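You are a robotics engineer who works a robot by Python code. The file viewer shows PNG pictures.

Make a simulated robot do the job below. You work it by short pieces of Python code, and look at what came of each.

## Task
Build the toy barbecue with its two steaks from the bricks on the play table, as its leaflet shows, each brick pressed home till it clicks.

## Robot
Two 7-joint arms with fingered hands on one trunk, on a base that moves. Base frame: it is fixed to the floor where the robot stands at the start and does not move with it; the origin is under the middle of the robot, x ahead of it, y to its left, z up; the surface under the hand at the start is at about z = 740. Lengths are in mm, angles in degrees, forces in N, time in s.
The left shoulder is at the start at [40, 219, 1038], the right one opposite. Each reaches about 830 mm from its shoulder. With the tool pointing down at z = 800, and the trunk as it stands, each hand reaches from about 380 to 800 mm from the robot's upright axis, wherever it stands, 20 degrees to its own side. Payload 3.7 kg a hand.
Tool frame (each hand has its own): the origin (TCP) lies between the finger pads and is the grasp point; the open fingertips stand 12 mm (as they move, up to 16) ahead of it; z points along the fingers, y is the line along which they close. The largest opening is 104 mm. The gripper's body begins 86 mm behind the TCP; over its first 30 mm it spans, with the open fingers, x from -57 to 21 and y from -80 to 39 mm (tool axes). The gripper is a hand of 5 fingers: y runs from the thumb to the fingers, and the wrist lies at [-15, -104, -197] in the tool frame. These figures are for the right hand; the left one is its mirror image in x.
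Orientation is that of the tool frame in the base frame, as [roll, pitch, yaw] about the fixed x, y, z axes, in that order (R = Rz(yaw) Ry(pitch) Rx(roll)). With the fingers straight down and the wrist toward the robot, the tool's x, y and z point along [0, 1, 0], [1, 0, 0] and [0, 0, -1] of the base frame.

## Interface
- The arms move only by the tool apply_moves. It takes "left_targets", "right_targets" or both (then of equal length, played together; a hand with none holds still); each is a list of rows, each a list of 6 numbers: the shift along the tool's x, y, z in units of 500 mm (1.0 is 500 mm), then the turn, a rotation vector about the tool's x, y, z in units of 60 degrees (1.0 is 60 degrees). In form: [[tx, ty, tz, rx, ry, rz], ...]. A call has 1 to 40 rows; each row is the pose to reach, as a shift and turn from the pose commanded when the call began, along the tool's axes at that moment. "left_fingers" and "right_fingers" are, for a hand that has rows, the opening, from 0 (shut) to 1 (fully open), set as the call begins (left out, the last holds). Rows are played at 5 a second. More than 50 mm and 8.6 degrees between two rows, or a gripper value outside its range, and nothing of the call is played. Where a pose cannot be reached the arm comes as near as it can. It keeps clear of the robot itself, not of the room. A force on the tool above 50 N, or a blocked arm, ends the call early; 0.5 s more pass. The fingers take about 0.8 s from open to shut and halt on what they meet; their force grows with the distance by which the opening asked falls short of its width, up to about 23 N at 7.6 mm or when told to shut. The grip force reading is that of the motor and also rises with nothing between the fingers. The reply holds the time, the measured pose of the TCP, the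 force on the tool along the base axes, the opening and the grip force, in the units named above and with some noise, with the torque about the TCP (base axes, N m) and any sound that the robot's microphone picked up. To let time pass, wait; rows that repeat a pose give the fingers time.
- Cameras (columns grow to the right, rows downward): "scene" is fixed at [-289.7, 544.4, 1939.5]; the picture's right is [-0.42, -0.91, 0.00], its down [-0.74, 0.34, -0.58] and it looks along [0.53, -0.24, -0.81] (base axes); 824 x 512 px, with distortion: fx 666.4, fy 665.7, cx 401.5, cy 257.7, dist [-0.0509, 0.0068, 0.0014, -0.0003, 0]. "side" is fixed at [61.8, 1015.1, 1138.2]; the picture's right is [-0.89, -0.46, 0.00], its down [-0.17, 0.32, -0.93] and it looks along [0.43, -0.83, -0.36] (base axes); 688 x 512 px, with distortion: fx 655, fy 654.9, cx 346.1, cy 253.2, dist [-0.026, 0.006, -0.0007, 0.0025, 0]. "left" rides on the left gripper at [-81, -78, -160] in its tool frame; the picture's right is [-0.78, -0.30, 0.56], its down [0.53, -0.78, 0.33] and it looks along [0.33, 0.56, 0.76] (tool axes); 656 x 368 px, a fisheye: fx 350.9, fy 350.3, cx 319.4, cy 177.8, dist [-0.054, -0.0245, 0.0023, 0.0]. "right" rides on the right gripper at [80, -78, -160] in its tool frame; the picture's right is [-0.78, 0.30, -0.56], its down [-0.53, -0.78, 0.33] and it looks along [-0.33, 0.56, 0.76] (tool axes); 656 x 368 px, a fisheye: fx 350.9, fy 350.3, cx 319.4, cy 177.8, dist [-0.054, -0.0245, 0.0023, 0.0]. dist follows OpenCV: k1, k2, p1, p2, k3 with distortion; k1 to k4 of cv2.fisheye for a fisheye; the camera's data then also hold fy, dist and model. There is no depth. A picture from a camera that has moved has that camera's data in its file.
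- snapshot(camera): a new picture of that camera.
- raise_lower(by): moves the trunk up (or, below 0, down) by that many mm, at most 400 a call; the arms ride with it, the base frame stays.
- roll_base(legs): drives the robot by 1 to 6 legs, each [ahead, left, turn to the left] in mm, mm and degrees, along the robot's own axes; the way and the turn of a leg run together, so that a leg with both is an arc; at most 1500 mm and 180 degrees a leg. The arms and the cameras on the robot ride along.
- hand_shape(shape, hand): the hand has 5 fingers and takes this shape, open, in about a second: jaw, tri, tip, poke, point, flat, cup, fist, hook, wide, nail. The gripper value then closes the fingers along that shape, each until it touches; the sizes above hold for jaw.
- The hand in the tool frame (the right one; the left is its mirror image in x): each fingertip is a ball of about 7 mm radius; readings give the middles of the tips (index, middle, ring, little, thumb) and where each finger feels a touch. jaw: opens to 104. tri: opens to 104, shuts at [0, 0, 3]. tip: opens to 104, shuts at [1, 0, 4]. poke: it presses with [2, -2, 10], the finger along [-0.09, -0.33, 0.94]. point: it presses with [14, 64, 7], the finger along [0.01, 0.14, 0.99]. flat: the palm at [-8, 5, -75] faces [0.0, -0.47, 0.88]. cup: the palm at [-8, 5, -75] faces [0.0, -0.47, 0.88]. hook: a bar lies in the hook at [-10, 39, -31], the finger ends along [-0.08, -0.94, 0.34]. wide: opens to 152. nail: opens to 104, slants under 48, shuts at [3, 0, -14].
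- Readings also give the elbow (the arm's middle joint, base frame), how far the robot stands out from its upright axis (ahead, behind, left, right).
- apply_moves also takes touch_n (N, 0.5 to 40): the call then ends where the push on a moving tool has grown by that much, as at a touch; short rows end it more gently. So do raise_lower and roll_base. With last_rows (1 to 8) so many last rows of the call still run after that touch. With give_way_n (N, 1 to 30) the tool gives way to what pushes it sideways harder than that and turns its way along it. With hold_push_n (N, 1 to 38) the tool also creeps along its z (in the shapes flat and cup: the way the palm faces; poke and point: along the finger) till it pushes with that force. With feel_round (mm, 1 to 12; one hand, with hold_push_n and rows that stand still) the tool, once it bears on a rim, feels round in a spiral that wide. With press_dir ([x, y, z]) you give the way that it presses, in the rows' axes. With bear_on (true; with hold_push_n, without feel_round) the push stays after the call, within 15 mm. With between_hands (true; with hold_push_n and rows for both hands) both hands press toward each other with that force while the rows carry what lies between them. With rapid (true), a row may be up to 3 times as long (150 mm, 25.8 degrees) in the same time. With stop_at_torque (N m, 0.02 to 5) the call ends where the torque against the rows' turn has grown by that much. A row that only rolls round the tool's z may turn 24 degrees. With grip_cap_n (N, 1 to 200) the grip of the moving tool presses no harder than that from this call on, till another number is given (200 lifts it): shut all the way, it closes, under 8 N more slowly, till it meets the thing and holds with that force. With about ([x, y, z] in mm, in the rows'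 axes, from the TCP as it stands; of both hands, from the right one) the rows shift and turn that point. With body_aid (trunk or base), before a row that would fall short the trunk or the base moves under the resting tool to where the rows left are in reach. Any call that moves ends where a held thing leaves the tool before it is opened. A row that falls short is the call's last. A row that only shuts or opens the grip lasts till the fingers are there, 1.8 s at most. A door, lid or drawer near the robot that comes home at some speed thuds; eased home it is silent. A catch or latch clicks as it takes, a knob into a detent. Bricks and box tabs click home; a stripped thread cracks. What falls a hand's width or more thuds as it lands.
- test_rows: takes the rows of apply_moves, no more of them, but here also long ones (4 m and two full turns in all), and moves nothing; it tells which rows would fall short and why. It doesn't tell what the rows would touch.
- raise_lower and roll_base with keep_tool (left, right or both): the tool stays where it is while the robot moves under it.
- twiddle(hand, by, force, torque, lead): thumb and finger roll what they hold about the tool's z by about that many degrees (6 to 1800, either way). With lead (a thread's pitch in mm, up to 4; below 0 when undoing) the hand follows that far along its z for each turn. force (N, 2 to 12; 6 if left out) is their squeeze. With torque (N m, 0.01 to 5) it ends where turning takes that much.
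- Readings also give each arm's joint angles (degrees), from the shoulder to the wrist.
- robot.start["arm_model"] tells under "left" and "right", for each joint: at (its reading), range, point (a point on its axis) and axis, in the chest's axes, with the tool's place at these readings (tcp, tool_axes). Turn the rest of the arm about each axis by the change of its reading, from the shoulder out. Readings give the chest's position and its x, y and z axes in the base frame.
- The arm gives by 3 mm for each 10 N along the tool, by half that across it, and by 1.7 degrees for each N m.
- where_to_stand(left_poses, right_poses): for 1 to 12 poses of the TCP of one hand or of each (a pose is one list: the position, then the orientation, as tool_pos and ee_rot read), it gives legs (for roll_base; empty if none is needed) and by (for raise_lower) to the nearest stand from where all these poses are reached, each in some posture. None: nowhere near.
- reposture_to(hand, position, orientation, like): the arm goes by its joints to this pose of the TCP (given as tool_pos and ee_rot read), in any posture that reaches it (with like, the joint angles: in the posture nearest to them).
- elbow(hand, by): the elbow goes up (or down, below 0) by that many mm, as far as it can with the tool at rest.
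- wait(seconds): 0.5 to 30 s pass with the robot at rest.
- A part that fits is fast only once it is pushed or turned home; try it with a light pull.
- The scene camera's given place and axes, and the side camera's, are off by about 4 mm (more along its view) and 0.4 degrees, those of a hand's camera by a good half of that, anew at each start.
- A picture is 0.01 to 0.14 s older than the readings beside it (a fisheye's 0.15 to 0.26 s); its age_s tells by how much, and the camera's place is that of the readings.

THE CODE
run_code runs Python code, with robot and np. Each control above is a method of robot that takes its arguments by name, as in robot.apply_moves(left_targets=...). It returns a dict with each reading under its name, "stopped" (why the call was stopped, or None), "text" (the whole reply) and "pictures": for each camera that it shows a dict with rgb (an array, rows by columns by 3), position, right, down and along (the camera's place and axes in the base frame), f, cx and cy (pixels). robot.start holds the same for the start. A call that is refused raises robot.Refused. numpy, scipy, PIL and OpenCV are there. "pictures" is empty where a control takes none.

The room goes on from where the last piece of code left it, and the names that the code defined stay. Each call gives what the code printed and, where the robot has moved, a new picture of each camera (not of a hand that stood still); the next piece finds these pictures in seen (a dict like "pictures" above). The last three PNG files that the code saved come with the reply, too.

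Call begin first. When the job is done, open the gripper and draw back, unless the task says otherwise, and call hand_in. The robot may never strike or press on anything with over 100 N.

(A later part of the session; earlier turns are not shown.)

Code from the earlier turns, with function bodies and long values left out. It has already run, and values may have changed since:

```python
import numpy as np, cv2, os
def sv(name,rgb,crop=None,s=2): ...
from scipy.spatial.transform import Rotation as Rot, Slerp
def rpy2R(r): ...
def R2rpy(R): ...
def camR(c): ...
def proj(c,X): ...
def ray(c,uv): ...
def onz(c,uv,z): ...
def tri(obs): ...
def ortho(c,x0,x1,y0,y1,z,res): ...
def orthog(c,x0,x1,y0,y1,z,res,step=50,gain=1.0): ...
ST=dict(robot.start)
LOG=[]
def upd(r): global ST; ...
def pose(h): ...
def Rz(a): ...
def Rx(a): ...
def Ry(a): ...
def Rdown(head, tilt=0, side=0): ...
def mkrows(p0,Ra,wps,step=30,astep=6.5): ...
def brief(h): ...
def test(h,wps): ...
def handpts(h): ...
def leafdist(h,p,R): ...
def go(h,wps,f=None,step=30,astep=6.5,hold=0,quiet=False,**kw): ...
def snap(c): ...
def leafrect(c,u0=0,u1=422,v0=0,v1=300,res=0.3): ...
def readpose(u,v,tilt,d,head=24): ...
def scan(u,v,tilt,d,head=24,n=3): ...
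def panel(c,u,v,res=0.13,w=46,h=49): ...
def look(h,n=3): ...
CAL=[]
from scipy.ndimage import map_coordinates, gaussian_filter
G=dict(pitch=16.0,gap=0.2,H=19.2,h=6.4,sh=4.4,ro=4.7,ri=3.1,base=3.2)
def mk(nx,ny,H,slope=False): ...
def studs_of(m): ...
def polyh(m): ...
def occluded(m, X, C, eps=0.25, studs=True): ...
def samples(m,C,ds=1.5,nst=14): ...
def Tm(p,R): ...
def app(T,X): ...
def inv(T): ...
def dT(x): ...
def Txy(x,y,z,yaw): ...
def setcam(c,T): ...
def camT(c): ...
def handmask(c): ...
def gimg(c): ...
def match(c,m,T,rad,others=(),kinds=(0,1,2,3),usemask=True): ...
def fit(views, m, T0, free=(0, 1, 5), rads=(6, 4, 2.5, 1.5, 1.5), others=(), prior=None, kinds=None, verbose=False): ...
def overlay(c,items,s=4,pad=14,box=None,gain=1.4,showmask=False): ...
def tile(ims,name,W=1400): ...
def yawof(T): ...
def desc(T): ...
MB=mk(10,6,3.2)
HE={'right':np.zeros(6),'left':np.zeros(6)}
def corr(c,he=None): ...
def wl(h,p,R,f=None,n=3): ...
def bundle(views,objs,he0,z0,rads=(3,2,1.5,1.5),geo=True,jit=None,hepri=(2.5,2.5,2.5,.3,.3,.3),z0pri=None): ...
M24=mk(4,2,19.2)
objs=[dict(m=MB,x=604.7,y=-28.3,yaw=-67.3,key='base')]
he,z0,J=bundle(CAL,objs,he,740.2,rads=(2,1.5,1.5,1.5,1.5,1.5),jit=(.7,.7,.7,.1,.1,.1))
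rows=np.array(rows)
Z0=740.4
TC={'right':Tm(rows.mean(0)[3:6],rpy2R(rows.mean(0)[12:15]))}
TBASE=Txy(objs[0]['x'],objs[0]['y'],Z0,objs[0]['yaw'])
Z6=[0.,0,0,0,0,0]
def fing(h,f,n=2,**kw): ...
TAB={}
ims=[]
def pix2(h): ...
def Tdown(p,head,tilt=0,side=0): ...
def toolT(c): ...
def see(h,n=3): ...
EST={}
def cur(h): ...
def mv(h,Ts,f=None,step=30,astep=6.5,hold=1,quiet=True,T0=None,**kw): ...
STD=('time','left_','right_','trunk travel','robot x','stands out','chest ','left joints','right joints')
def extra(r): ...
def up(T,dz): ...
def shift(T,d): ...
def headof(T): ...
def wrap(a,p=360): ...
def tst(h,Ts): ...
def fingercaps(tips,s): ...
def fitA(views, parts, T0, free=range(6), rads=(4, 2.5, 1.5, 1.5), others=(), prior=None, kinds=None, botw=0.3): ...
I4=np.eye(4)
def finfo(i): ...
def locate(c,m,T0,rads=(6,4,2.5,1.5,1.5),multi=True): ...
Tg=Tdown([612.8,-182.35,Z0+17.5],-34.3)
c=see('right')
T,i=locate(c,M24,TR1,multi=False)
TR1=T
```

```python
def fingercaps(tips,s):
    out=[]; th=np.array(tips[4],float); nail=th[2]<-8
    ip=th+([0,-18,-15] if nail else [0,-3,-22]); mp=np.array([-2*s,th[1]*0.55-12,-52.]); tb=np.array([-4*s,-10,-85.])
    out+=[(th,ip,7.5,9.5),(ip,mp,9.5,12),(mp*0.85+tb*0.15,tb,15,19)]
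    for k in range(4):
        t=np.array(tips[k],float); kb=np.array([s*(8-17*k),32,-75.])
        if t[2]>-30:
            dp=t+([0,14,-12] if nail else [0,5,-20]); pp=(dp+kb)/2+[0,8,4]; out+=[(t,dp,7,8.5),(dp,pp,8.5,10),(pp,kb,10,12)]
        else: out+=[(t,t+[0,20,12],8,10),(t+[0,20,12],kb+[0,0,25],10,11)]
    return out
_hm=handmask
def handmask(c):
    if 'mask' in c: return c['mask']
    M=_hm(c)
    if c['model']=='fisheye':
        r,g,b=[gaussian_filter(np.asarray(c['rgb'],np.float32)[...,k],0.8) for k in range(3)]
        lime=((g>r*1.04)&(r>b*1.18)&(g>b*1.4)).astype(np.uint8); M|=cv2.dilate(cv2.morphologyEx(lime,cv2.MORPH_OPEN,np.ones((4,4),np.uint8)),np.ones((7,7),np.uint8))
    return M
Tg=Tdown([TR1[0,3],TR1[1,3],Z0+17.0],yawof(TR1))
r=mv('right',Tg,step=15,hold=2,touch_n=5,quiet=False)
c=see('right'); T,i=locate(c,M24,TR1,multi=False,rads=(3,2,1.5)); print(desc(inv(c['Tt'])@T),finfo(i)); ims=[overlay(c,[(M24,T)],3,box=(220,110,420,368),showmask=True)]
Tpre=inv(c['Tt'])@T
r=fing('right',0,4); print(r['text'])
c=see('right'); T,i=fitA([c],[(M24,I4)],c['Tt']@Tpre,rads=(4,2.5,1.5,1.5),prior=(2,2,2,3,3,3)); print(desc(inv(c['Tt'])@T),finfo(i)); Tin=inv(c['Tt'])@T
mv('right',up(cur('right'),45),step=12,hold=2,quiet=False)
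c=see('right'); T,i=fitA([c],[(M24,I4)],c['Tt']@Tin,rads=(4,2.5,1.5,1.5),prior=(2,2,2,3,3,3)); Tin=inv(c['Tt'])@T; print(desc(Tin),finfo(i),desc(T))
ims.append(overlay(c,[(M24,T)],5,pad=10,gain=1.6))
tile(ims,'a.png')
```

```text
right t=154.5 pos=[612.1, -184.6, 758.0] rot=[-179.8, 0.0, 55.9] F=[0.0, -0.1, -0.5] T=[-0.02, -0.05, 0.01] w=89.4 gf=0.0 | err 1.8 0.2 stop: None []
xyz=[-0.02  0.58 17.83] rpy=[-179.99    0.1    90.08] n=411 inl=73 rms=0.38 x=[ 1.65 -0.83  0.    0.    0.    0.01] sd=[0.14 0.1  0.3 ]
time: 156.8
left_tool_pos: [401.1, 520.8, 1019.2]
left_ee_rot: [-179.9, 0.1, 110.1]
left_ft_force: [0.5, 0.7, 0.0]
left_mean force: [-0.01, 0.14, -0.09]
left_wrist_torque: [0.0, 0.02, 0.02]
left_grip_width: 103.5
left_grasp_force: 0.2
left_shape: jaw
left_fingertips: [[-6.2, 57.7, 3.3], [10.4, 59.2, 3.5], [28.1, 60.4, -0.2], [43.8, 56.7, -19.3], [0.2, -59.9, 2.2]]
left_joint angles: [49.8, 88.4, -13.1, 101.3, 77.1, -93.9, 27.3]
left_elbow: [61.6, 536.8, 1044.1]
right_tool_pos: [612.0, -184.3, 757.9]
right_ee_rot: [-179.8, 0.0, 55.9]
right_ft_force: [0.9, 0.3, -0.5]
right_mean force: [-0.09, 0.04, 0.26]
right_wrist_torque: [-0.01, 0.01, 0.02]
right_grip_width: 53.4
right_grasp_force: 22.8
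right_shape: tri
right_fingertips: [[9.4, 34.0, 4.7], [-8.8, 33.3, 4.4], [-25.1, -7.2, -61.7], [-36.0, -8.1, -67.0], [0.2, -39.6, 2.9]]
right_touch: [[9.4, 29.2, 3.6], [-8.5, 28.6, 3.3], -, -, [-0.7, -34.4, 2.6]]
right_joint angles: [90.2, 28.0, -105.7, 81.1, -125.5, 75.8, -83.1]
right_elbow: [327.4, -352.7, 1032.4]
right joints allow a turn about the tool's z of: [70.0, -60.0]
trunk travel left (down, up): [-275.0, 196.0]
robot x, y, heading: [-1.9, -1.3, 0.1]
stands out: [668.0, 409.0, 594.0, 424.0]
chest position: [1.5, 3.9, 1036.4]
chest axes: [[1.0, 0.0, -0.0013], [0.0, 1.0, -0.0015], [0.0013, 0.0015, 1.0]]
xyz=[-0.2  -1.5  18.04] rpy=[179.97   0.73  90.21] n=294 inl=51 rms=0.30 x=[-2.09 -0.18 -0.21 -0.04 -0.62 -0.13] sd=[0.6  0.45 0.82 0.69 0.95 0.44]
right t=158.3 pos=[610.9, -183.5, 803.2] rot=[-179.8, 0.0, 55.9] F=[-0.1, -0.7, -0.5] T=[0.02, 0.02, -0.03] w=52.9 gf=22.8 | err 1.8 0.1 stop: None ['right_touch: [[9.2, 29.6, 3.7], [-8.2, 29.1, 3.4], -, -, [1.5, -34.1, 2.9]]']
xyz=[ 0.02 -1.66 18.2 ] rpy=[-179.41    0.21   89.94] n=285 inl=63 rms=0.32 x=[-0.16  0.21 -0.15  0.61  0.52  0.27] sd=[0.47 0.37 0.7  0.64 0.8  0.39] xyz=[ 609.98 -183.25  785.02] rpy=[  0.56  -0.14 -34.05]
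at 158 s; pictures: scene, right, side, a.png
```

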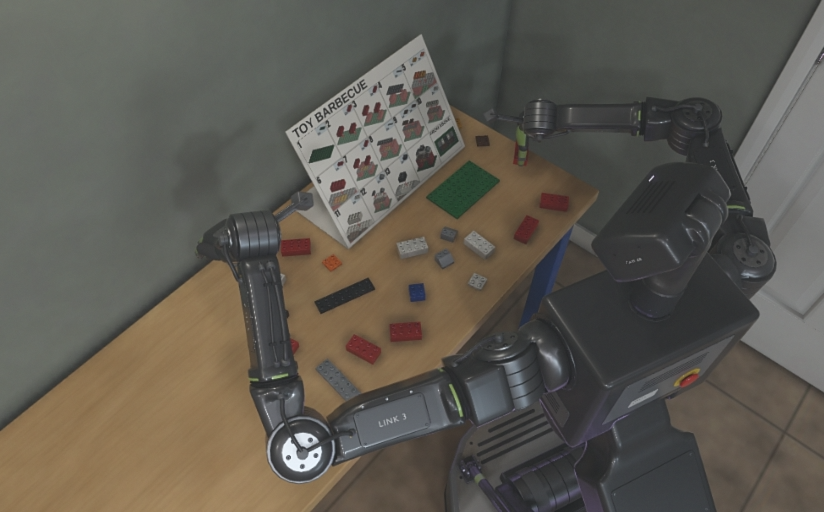

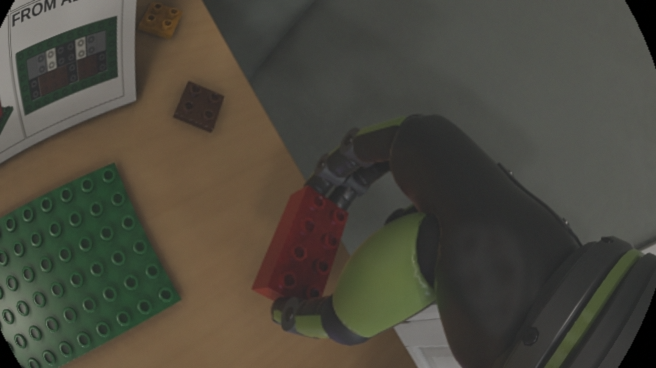

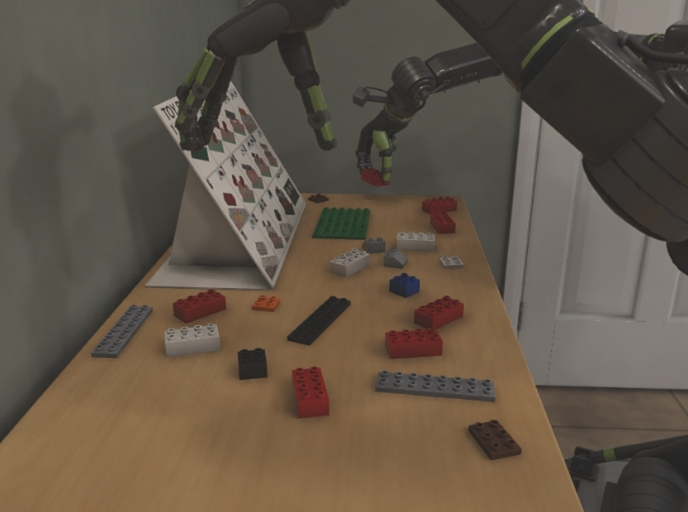

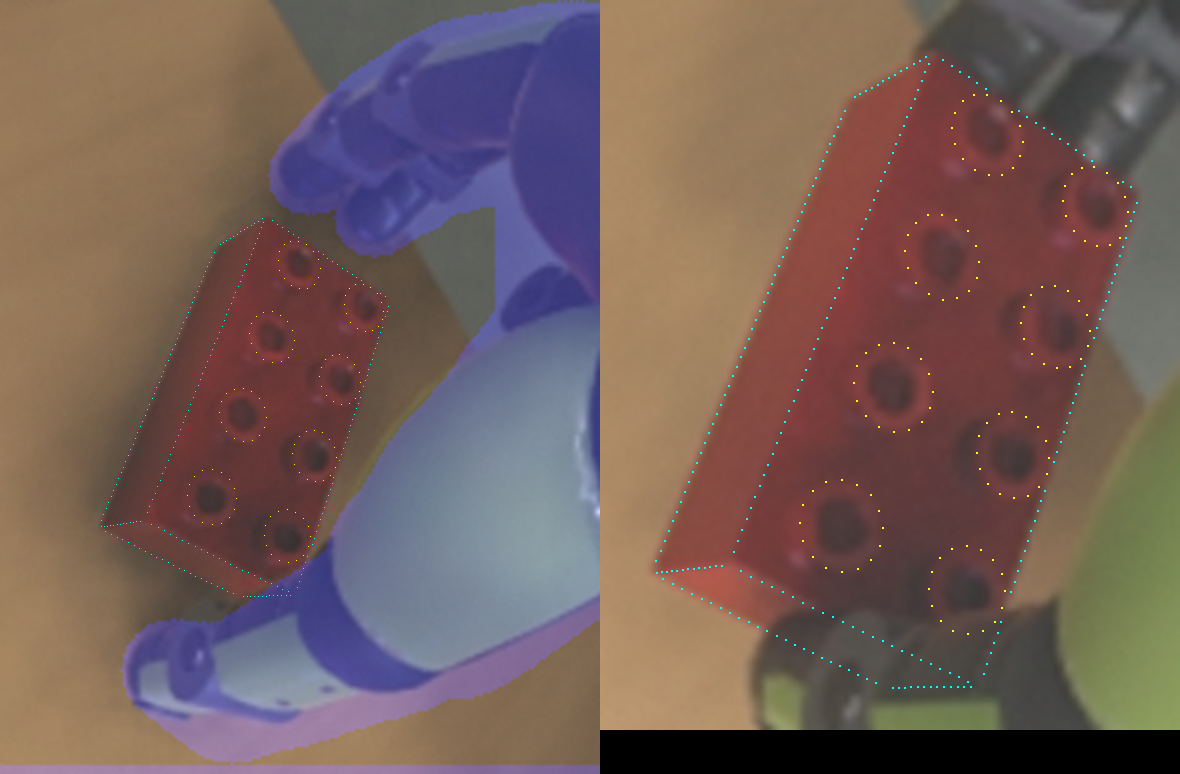

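```python
M28=mk(8,2,6.4);M22p=mk(2,2,6.4);M23p=mk(3,2,6.4);M22=mk(2,2,19.2);MS=mk(2,2,19.2,True)
def cell(i,j,z,yaw=0): return Txy((i-5)*16,(j-3)*16,z,yaw)
z1=6.4;z2=z1+19.2;z3=z2+19.2;z4=z3+6.4;z5=z4+19.2;z6=z5+19.2;z7=z6+19.2
PLAN=dict(r2L=(M24,cell(2,3,z1,90)),r2R=(M24,cell(8,3,z1,90)),r3L=(M24,cell(2,3,z2,90)),r3R=(M24,cell(8,3,z2,90)),
 gB=(M28,cell(5,4,z3)),gF=(M28,cell(5,2,z3)),orange=(M22p,cell(4,2,z4)),yellow=(M22p,cell(6,2,z4)),r6=(M24,cell(5,4,z4)),
 r7L=(M24,cell(2,3,z4,90)),r7R=(M24,cell(8,3,z4,90)),grill=(M28,cell(5,2,z5)),steak3=(M23p,cell(3.5,2,z5+6.4)),steak2=(M22p,cell(7,2,z5+6.4)),
 wL=(M24,cell(3,4,z5)),wR=(M24,cell(7,4,z5)),wT=(M24,cell(5,4,z6)),sL=(MS,cell(2,4,z6,180)),sR=(MS,cell(8,4,z6,0)),chim=(M22,cell(5,4,z7)))
BUILT=[]
def asm(): return [(MB,I4)]+[PLAN[k] for k in BUILT]
HOLD={}
def target(name,TB=None):
    return (TBASE if TB is None else TB)@PLAN[name][1]@dT(np.array([0,0,0,0,0,HOLD['flip']]))
def flat(T): return Txy(T[0,3],T[1,3],T[2,3],yawof(T))
def measure(h,name,show=None,inprior=(1,1,.7,1.5,1.5,1.5),rads=(3,2,1.5,1.5),bprior=(3,3,.6,.15,.15,1)):
    global TBASE
    c=see(h); m=PLAN[name][0]
    Th,i=fitA([c],[(m,I4)],c['Tt']@HOLD['Tin'],rads=rads,prior=inprior,botw=1)
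    TB,j=fitA([c],asm(),TBASE,rads=(4,2.5,1.5,1.5),prior=bprior,others=[(dict(m,grow=1),Th)])
    HOLD['Tin']=inv(c['Tt'])@Th; HOLD['TB']=TB; HOLD['c']=c; HOLD['Th']=Th
    E=inv(target(name,TB))@Th
    print(' part vs seat',E[:3,3],R2rpy(E[:3,:3]),'| in',HOLD['Tin'][:3,3],'inl %.0f rms %.2f'%(i['inl'],i['rms']),'| base',j['x'],'inl %.0f rms %.2f'%(j['inl'],j['rms']))
    if show is not None: show.append(overlay(c,[(m,Th)]+[(a,TB@b) for a,b in asm() if a is MB or b[2,3]+a['H']>=PLAN[name][1][2,3]-0.1],3,pad=6,gain=1.6))
    return E
def seatpose(name,dz,TB=None): return up(target(name,HOLD.get('TB') if TB is None else TB),dz)@inv(HOLD['Tin'])
HOLD.update(Tin=Tin,flip=0)
Tt=seatpose('r2R',14,TBASE); print(desc(Tt),headof(Tt),leafdist('right',Tt[:3,3],Tt[:3,:3])[:,2].min())
if abs(wrap(headof(Tt)-22))>90: HOLD['flip']=180; Tt=seatpose('r2R',14,TBASE); print(desc(Tt))
print(tst('right',[up(Tt,30),Tt]))
mv('right',[up(Tt,30),Tt],hold=3,quiet=False)
ims=[]
E=measure('right','r2R',ims)
mv('right',seatpose('r2R',7),step=8,hold=3); E=measure('right','r2R')
mv('right',seatpose('r2R',6.5),step=8,hold=3); E=measure('right','r2R',ims)
tile(ims,'a.png')
```

```text
xyz=[624.98 -70.73 778.99] rpy=[-179.79    0.59  112.68] 22.680984650782484 29.59857104225939
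every row is in reach
right t=161.0 pos=[626.0, -70.2, 777.4] rot=[179.9, 0.6, 112.5] F=[1.3, 0.1, 1.0] T=[0.0, 0.01, -0.02] w=52.0 gf=22.7 | err 2.0 0.4 stop: None ['right_touch: [[9.2, 28.3, 4.3], [-8.2, 29.0, 3.7], -, -, [0.7, -34.4, 2.6]]']
 part vs seat [ 2.12  1.18 12.93] [-0.19 -0.15 -0.87] | in [ 0.54 -1.84 17.96] inl 106 rms 0.27 | base [-0.05 -1.03 -0.7   0.02 -0.11 -0.02] inl 473 rms 0.40
 part vs seat [-0.91 -0.02  7.82] [-0.31  0.04 -0.05] | in [ 0.64 -1.95 17.72] inl 93 rms 0.27 | base [ 0.17  0.36 -0.05  0.07 -0.09 -0.11] inl 461 rms 0.36
 part vs seat [0.31 0.98 6.76] [0.37 0.23 0.01] | in [ 0.66 -1.99 17.69] inl 109 rms 0.29 | base [ 0.76  0.11  0.8   0.08 -0.08 -0.15] inl 479 rms 0.38
at 163 s; pictures: scene, right, side, a.png
```

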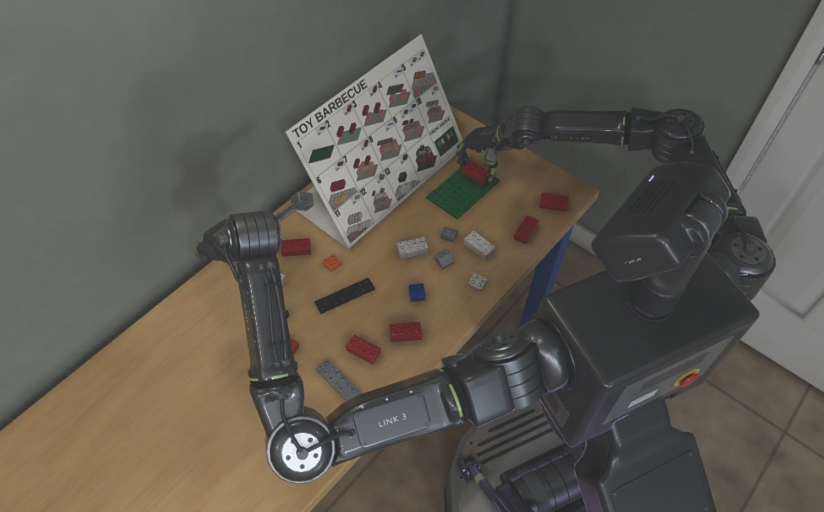

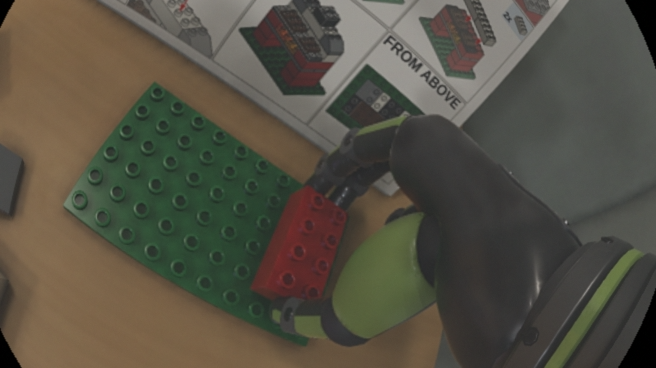

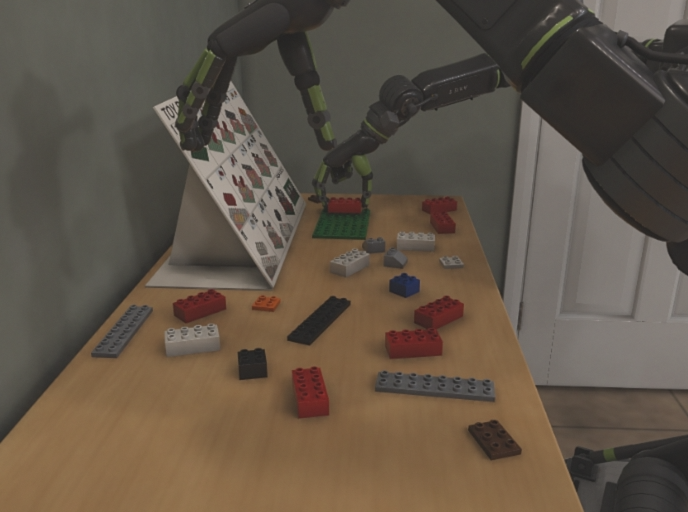

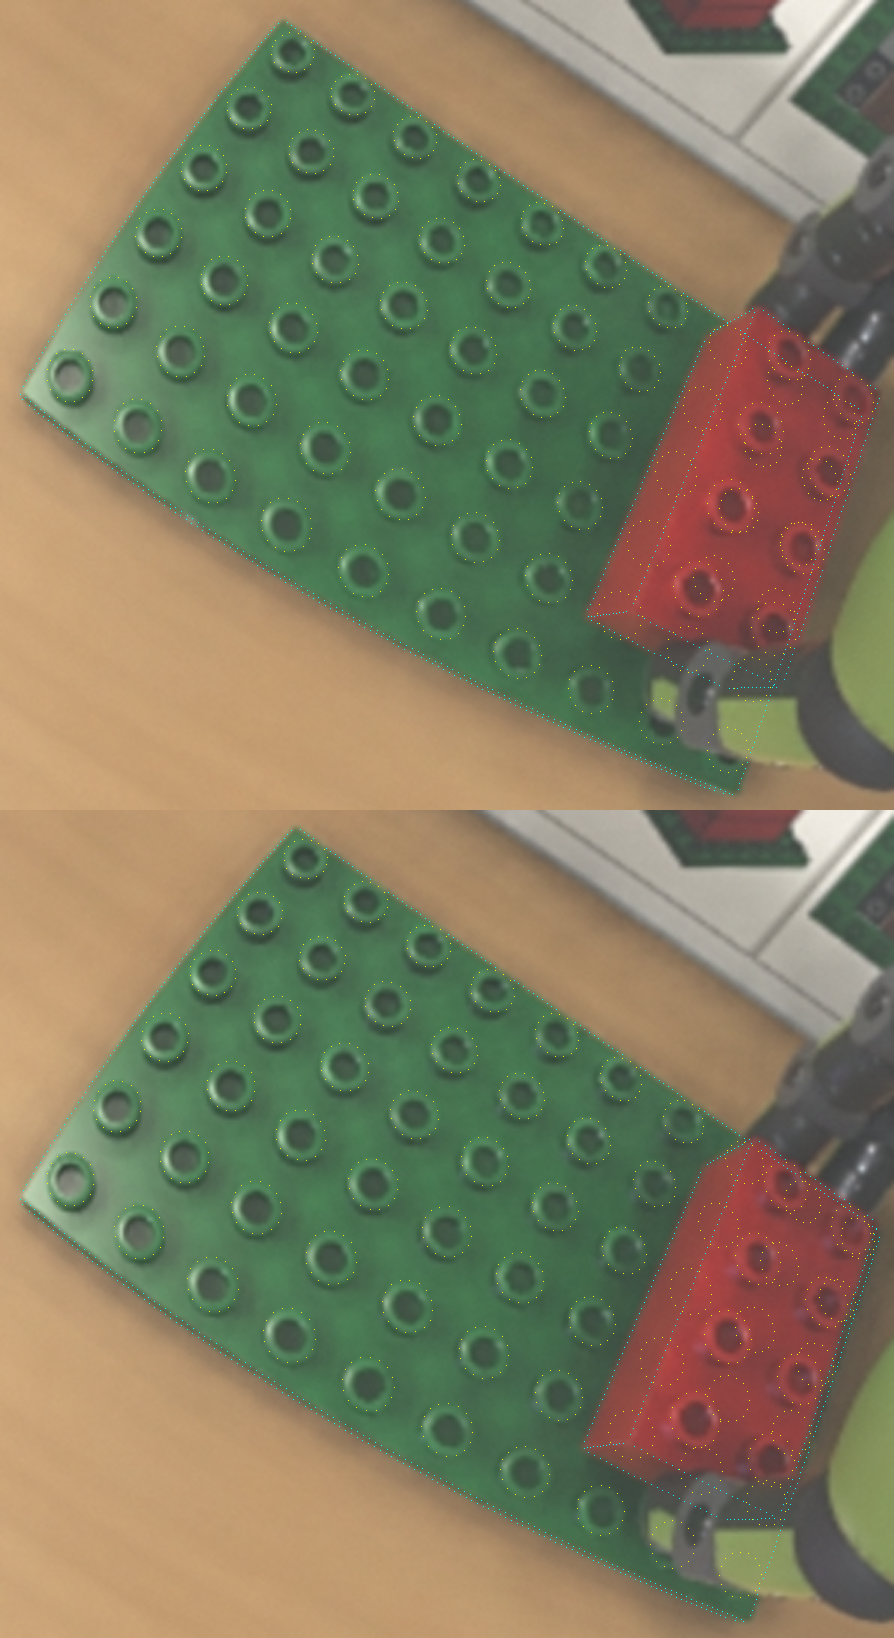

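```python
def blend(A,B,g):
    return Tm(A[:3,3]+g*(B[:3,3]-A[:3,3]),A[:3,:3]@Rot.from_rotvec(g*Rot.from_matrix(A[:3,:3].T@B[:3,:3]).as_rotvec()).as_matrix())
def align(h,name,dz=6.5,tol=0.45,n=5,g=0.8,E=None,**kw):
    for k in range(n):
        if E is not None:
            a=R2rpy(E[:3,:3])
            if np.hypot(*E[:2,3])<tol and abs(a[2])<0.6 and max(abs(a[0]),abs(a[1]))<1.0 and abs(E[2,3]-dz)<1.5: break
            far=np.linalg.norm(E[:3,3]-[0,0,dz])>3
            mv(h,blend(cur(h),seatpose(name,dz),1 if far else g),step=8,hold=3)
        E=measure(h,name,**kw)
    return E
E=align('right','r2R',E=E)
r=mv('right',up(cur('right'),-8),step=1,hold=1,touch_n=4,quiet=False)
ims=[];E=measure('right','r2R',ims); print(brief('right'))
```

```text
part vs seat [-0.08 -0.18  6.64] [ 0.01 -0.04 -0.07] | in [ 0.66 -1.99 17.69] inl 93 rms 0.29 | base [ 1.22  0.01 -0.11  0.07 -0.07 -0.07] inl 455 rms 0.36
right t=166.0 pos=[625.9, -71.4, 766.3] rot=[179.7, 0.4, 113.3] F=[-0.3, 0.8, 0.9] T=[-0.01, -0.01, 0.01] w=51.7 gf=23.1 | err 3.5 0.1 stop: stopped in row 9 (right hand): the force on the tool changed by as much as was asked; the commanded pose now lies on the row's line, as far along as the tool got ['right_touch: [[9.2, 28.2, 3.9], [-8.5, 29.0, 3.7], -, -, [1.6, -34.5, 3.4]]', "stopped in row 9 (right hand): the force on the tool changed by as much as was asked; the commanded pose now lies on the row's line, as far along as the tool got"]
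 part vs seat [ 0.66 -0.91  2.41] [-0.44 -0.23  0.38] | in [ 0.53 -2.17 17.6 ] inl 102 rms 0.26 | base [-0.34 -0.14 -0.17  0.07 -0.11 -0.58] inl 478 rms 0.36
right t=166.0 pos=[625.9, -71.4, 766.3] rot=[179.7, 0.4, 113.3] F=[-0.3, 0.8, 0.9] T=[-0.01, -0.01, 0.01] w=51.7 gf=23.1
at 166 s; pictures: scene, right, side
```

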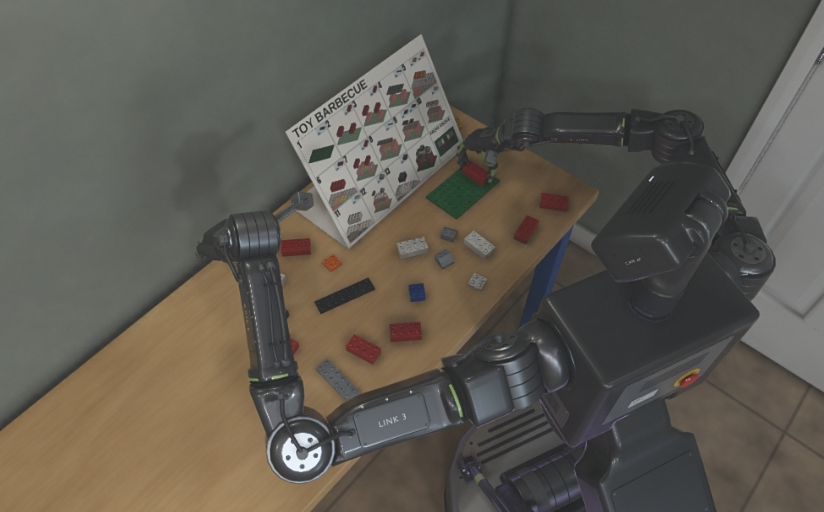

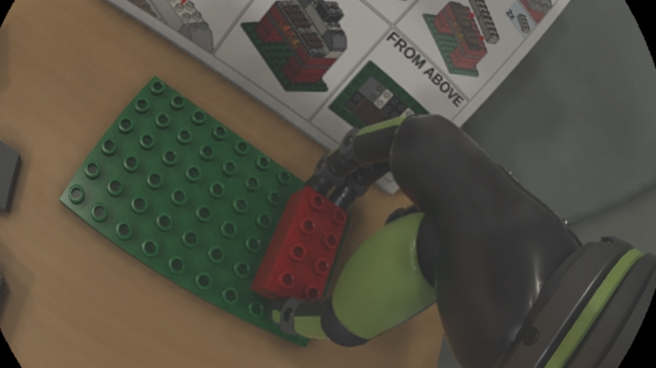

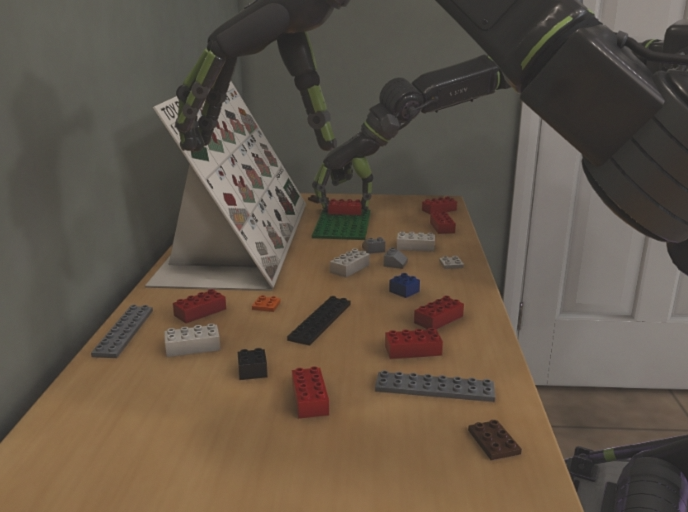

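```python
def push(h,N,n=8,**kw):
    r=upd(robot.apply_moves(**{h+'_targets':[Z6]*n},hold_push_n=N,**kw)); LOG.append(r); EST[h]=pix2(h)
    print(brief(h),r.get(h+'_mean force'),'| stop:',r['stopped'],extra(r)); return r
r=push('right',10); E=measure('right','r2R')
r=push('right',22); E=measure('right','r2R')
```

```text
right t=167.7 pos=[626.9, -70.9, 766.7] rot=[179.5, 0.4, 113.3] F=[-1.0, 0.0, 8.8] T=[-0.02, 0.03, -0.02] w=52.3 gf=22.9 [-0.24, 0.25, 7.74] | stop: None ['right_touch: [[9.2, 29.3, 4.6], [-9.0, 28.1, 2.2], -, -, [0.1, -34.6, 3.4]]']
 part vs seat [ 0.84 -1.04  2.18] [-0.44 -0.57  0.36] | in [-0.   -2.42 17.24] inl 100 rms 0.27 | base [ 0.08 -0.46  0.38  0.06 -0.11 -0.47] inl 473 rms 0.36
right t=169.6 pos=[626.5, -70.3, 763.1] rot=[179.0, 0.3, 113.2] F=[0.5, -0.9, 21.2] T=[-0.09, 0.14, -0.05] w=53.2 gf=23.2 [-1.51, -1.02, 18.33] | stop: None ['right_touch: [[9.0, 28.1, 4.0], [-9.2, 28.2, 2.9], -, -, [0.2, -35.8, 2.8]]']
 part vs seat [ 1.1  -1.25 -1.2 ] [-0.64 -1.43  0.45] | in [-0.51 -3.   16.66] inl 94 rms 0.32 | base [-0.81 -0.53  0.47  0.13 -0.11 -0.48] inl 477 rms 0.36
at 170 s; pictures: scene, right, side
```

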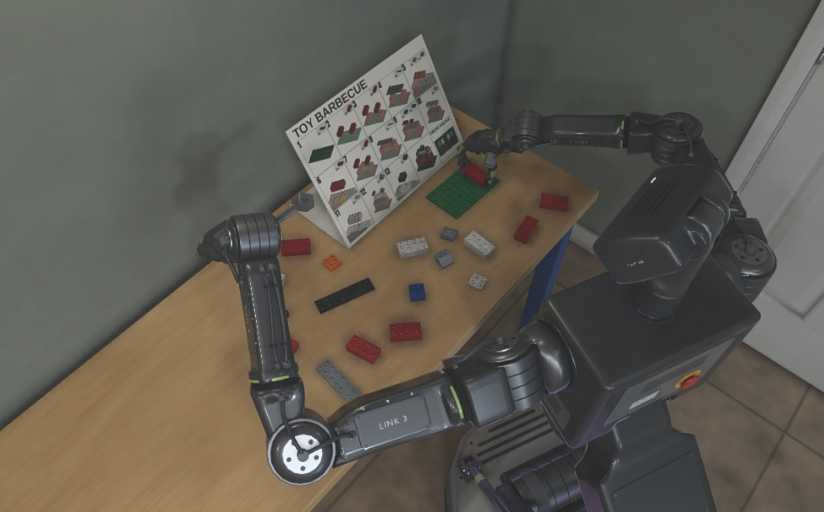

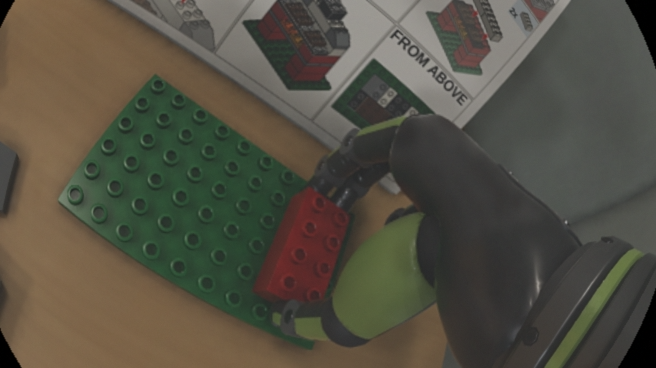

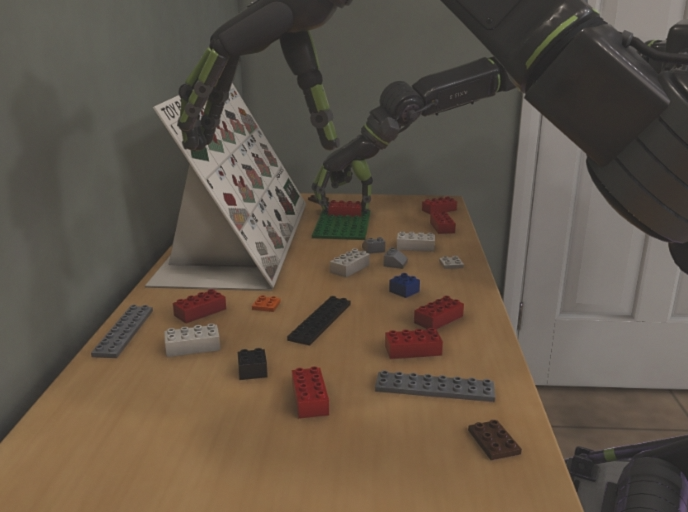

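```python
print(LOG[-1]['text']); print(LOG[-1].keys()); print(ST.keys())
```

```text
time: 169.6
left_tool_pos: [398.0, 519.8, 1019.2]
left_ee_rot: [179.8, 0.1, 110.0]
left_ft_force: [0.2, 0.1, 0.3]
left_mean force: [0.09, -0.08, -0.01]
left_wrist_torque: [0.0, -0.01, 0.0]
left_grip_width: 103.5
left_grasp_force: 0.1
left_shape: jaw
left_fingertips: [[-6.2, 57.7, 3.3], [10.4, 59.2, 3.5], [28.1, 60.4, -0.2], [43.8, 56.7, -19.3], [0.2, -59.9, 2.2]]
left_joint angles: [49.9, 88.3, -13.1, 101.3, 77.0, -94.0, 27.3]
left_elbow: [61.6, 536.8, 1044.1]
right_tool_pos: [626.5, -70.3, 763.1]
right_ee_rot: [179.0, 0.3, 113.2]
right_ft_force: [0.5, -0.9, 21.2]
right_mean force: [-1.51, -1.02, 18.33]
right_wrist_torque: [-0.09, 0.14, -0.05]
right_grip_width: 53.2
right_grasp_force: 23.2
right_shape: tri
right_fingertips: [[9.0, 31.6, 4.3], [-8.3, 31.5, 3.0], [-25.1, -3.5, -64.6], [-36.8, -6.5, -70.2], [0.0, -39.9, 3.8]]
right_touch: [[9.0, 28.1, 4.0], [-9.2, 28.2, 2.9], -, -, [0.2, -35.8, 2.8]]
right_joint angles: [87.5, 24.7, -101.2, 74.6, -112.0, 45.3, -141.7]
right_elbow: [336.7, -333.6, 1019.6]
right joints allow a turn about the tool's z of: [100.0, -10.0]
trunk travel left (down, up): [-274.0, 197.0]
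robot x, y, heading: [-1.9, -1.3, 0.1]
stands out: [694.0, 411.0, 595.0, 405.0]
chest position: [-2.0, 1.6, 1036.8]
chest axes: [[1.0, 0.0, 0.0016], [0.0, 1.0, -0.0018], [-0.0016, 0.0018, 1.0]]
dict_keys(['stopped', 'text', 'time', 'left_tool_pos', 'left_ee_rot', 'left_ft_force', 'left_mean force', 'left_wrist_torque', 'left_grip_width', 'left_grasp_force', 'left_shape', 'left_fingertips', 'left_joint angles', 'left_elbow', 'right_tool_pos', 'right_ee_rot', 'right_ft_force', 'right_mean force', 'right_wrist_torque', 'right_grip_width', 'right_grasp_force', 'right_shape', 'right_fingertips', 'right_touch', 'right_joint angles', 'right_elbow', "right joints allow a turn about the tool's z of", 'trunk travel left (down, up)', 'robot x, y, heading', 'stands out', 'chest position', 'chest axes', 'pictures'])
dict_keys(['stopped', 'text', 'time', 'left_tool_pos', 'left_ee_rot', 'left_ft_force', 'left_wrist_torque', 'left_grip_width', 'left_grasp_force', 'left_shape', 'left_fingertips', 'left_joint angles', 'left_elbow', 'right_tool_pos', 'right_ee_rot', 'right_ft_force', 'right_wrist_torque', 'right_grip_width', 'right_grasp_force', 'right_shape', 'right_fingertips', 'right_joint angles', 'right_elbow', 'trunk travel left (down, up)', 'robot x, y, heading', 'stands out', 'chest position', 'chest axes', 'pictures', 'arm_model', "left joints allow a turn about the tool's z of", "right joints allow a turn about the tool's z of", 'taken', 'left_mean force', 'right_mean force', 'right_touch', 'stopped in row 9 (right hand)'])
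at 170 s; pictures: none, as the robot has not moved
```

```python
SOUNDS=[]
def upd(r):
    ST.update({k:v for k,v in r.items() if k!='pictures'})
    for l in r['text'].split('\n'):
        if any(w in l.lower() for w in('sound','click','heard','thud','microph','crack')): SOUNDS.append((r.get('time'),l)); print('  >>',l)
    return r
r=robot.snapshot(camera='right'); print(r['text'][-300:])
r=push('right',30,10); E=measure('right','r2R')
```

```text
taken
  >> heard: click
right t=171.8 pos=[627.4, -70.9, 761.7] rot=[179.5, 0.3, 113.1] F=[-1.0, -1.9, 29.9] T=[-0.17, 0.46, -0.08] w=53.2 gf=23.0 [-1.2, -1.82, 28.25] | stop: None ['right_touch: [[8.7, 28.1, 3.8], [-9.1, 26.4, 3.4], -, -, [-1.2, -38.2, 5.4]]', 'heard: click']
 part vs seat [ 1.13 -1.24 -1.29] [-0.68 -0.95  0.62] | in [-0.87 -3.3  16.07] inl 93 rms 0.32 | base [ 0.14 -0.16  0.7   0.07 -0.09 -0.5 ] inl 482 rms 0.35
at 172 s; pictures: scene, side
```

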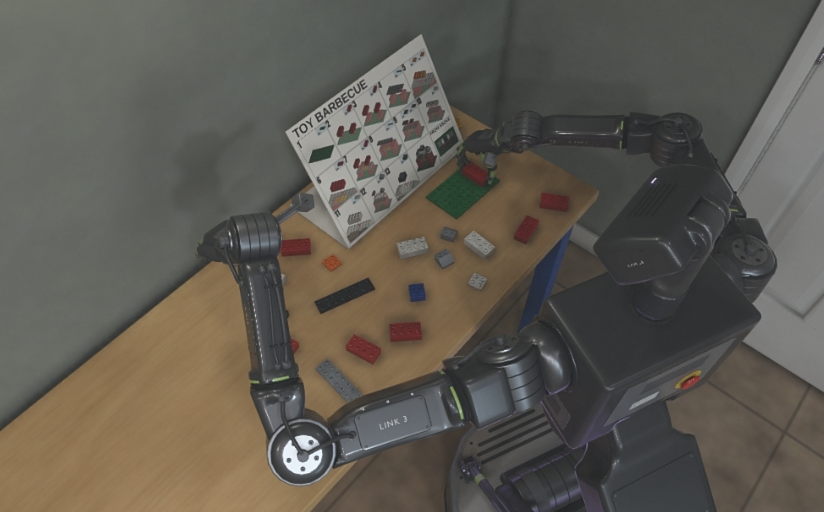

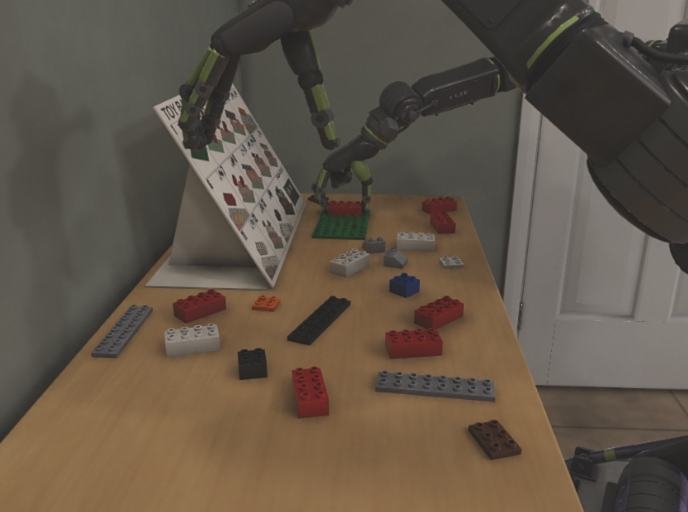

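```python
r=upd(robot.wait(seconds=0.5)); print(brief('right'))
if ST['right_ft_force'][2]>5: push('right',1.5,8)
r=fing('right',0.82,3); print(brief('right')); EST['right']=pix2('right')
ims=[]
c1=see('right')
mv('right',up(cur('right'),30),step=10,hold=2,quiet=False)
c2=see('right')
for c in (c1,c2):
    Th,i=fitA([c],[(M24,I4)],target('r2R'),rads=(3,2,1.5,1.5),prior=(2,2,2,2,2,2))
    TB,j=fitA([c],asm(),TBASE,rads=(4,2.5,1.5,1.5),prior=(3,3,.6,.15,.15,1),others=[(dict(M24,grow=1),Th)])
    E=inv(target('r2R',TB))@Th; print(desc(E),finfo(i),finfo(j))
    ims.append(overlay(c,[(M24,target('r2R',TB))],6,pad=12,gain=1.6))
tile(ims,'a.png')
```

```text
right t=172.3 pos=[627.4, -70.9, 761.7] rot=[179.5, 0.3, 113.1] F=[-0.9, -1.3, 30.0] T=[-0.18, 0.47, -0.11] w=53.2 gf=22.1
right t=174.1 pos=[626.2, -74.1, 762.8] rot=[179.8, 0.4, 113.3] F=[0.9, 0.7, 1.1] T=[0.03, -0.01, -0.01] w=53.3 gf=23.1 [0.69, 0.38, 7.71] | stop: None ['right_touch: [[9.0, 27.8, 4.2], [-8.7, 27.3, 2.7], -, -, [0.1, -36.5, 2.6]]']
right t=175.7 pos=[626.5, -74.0, 762.5] rot=[179.8, 0.4, 113.3] F=[0.4, -0.4, -0.3] T=[-0.01, -0.02, -0.02] w=83.6 gf=0.1
right t=176.8 pos=[626.8, -72.0, 792.2] rot=[179.8, 0.4, 113.3] F=[-0.2, 0.0, -0.6] T=[0.03, -0.01, 0.04] w=83.6 gf=0.1 | err 1.9 0.1 stop: None []
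xyz=[1.65 1.45 2.05] rpy=[-0.1  -0.06  0.73] n=413 inl=20 rms=0.53 x=[ 0.26  0.12 -0.25 -0.15  0.03  0.13] sd=[0.8  0.75 1.18 1.35 1.01 0.82] n=1563 inl=123 rms=0.66 x=[ 1.33 -0.91 -2.34 -0.08 -0.05 -0.59] sd=[0.1  0.2  0.31 0.14 0.13 0.14]
xyz=[ 0.93  2.   -0.98] rpy=[1.07 0.32 0.56] n=420 inl=35 rms=0.60 x=[-1.3  -0.08 -0.32  0.94  0.31  0.48] sd=[0.7  0.69 1.23 1.2  0.93 0.65] n=1719 inl=528 rms=0.37 x=[ 2.09 -2.16  0.56  0.02 -0.13 -0.08] sd=[0.05 0.08 0.17 0.12 0.1  0.06]
at 177 s; pictures: scene, right, left, side, a.png
```

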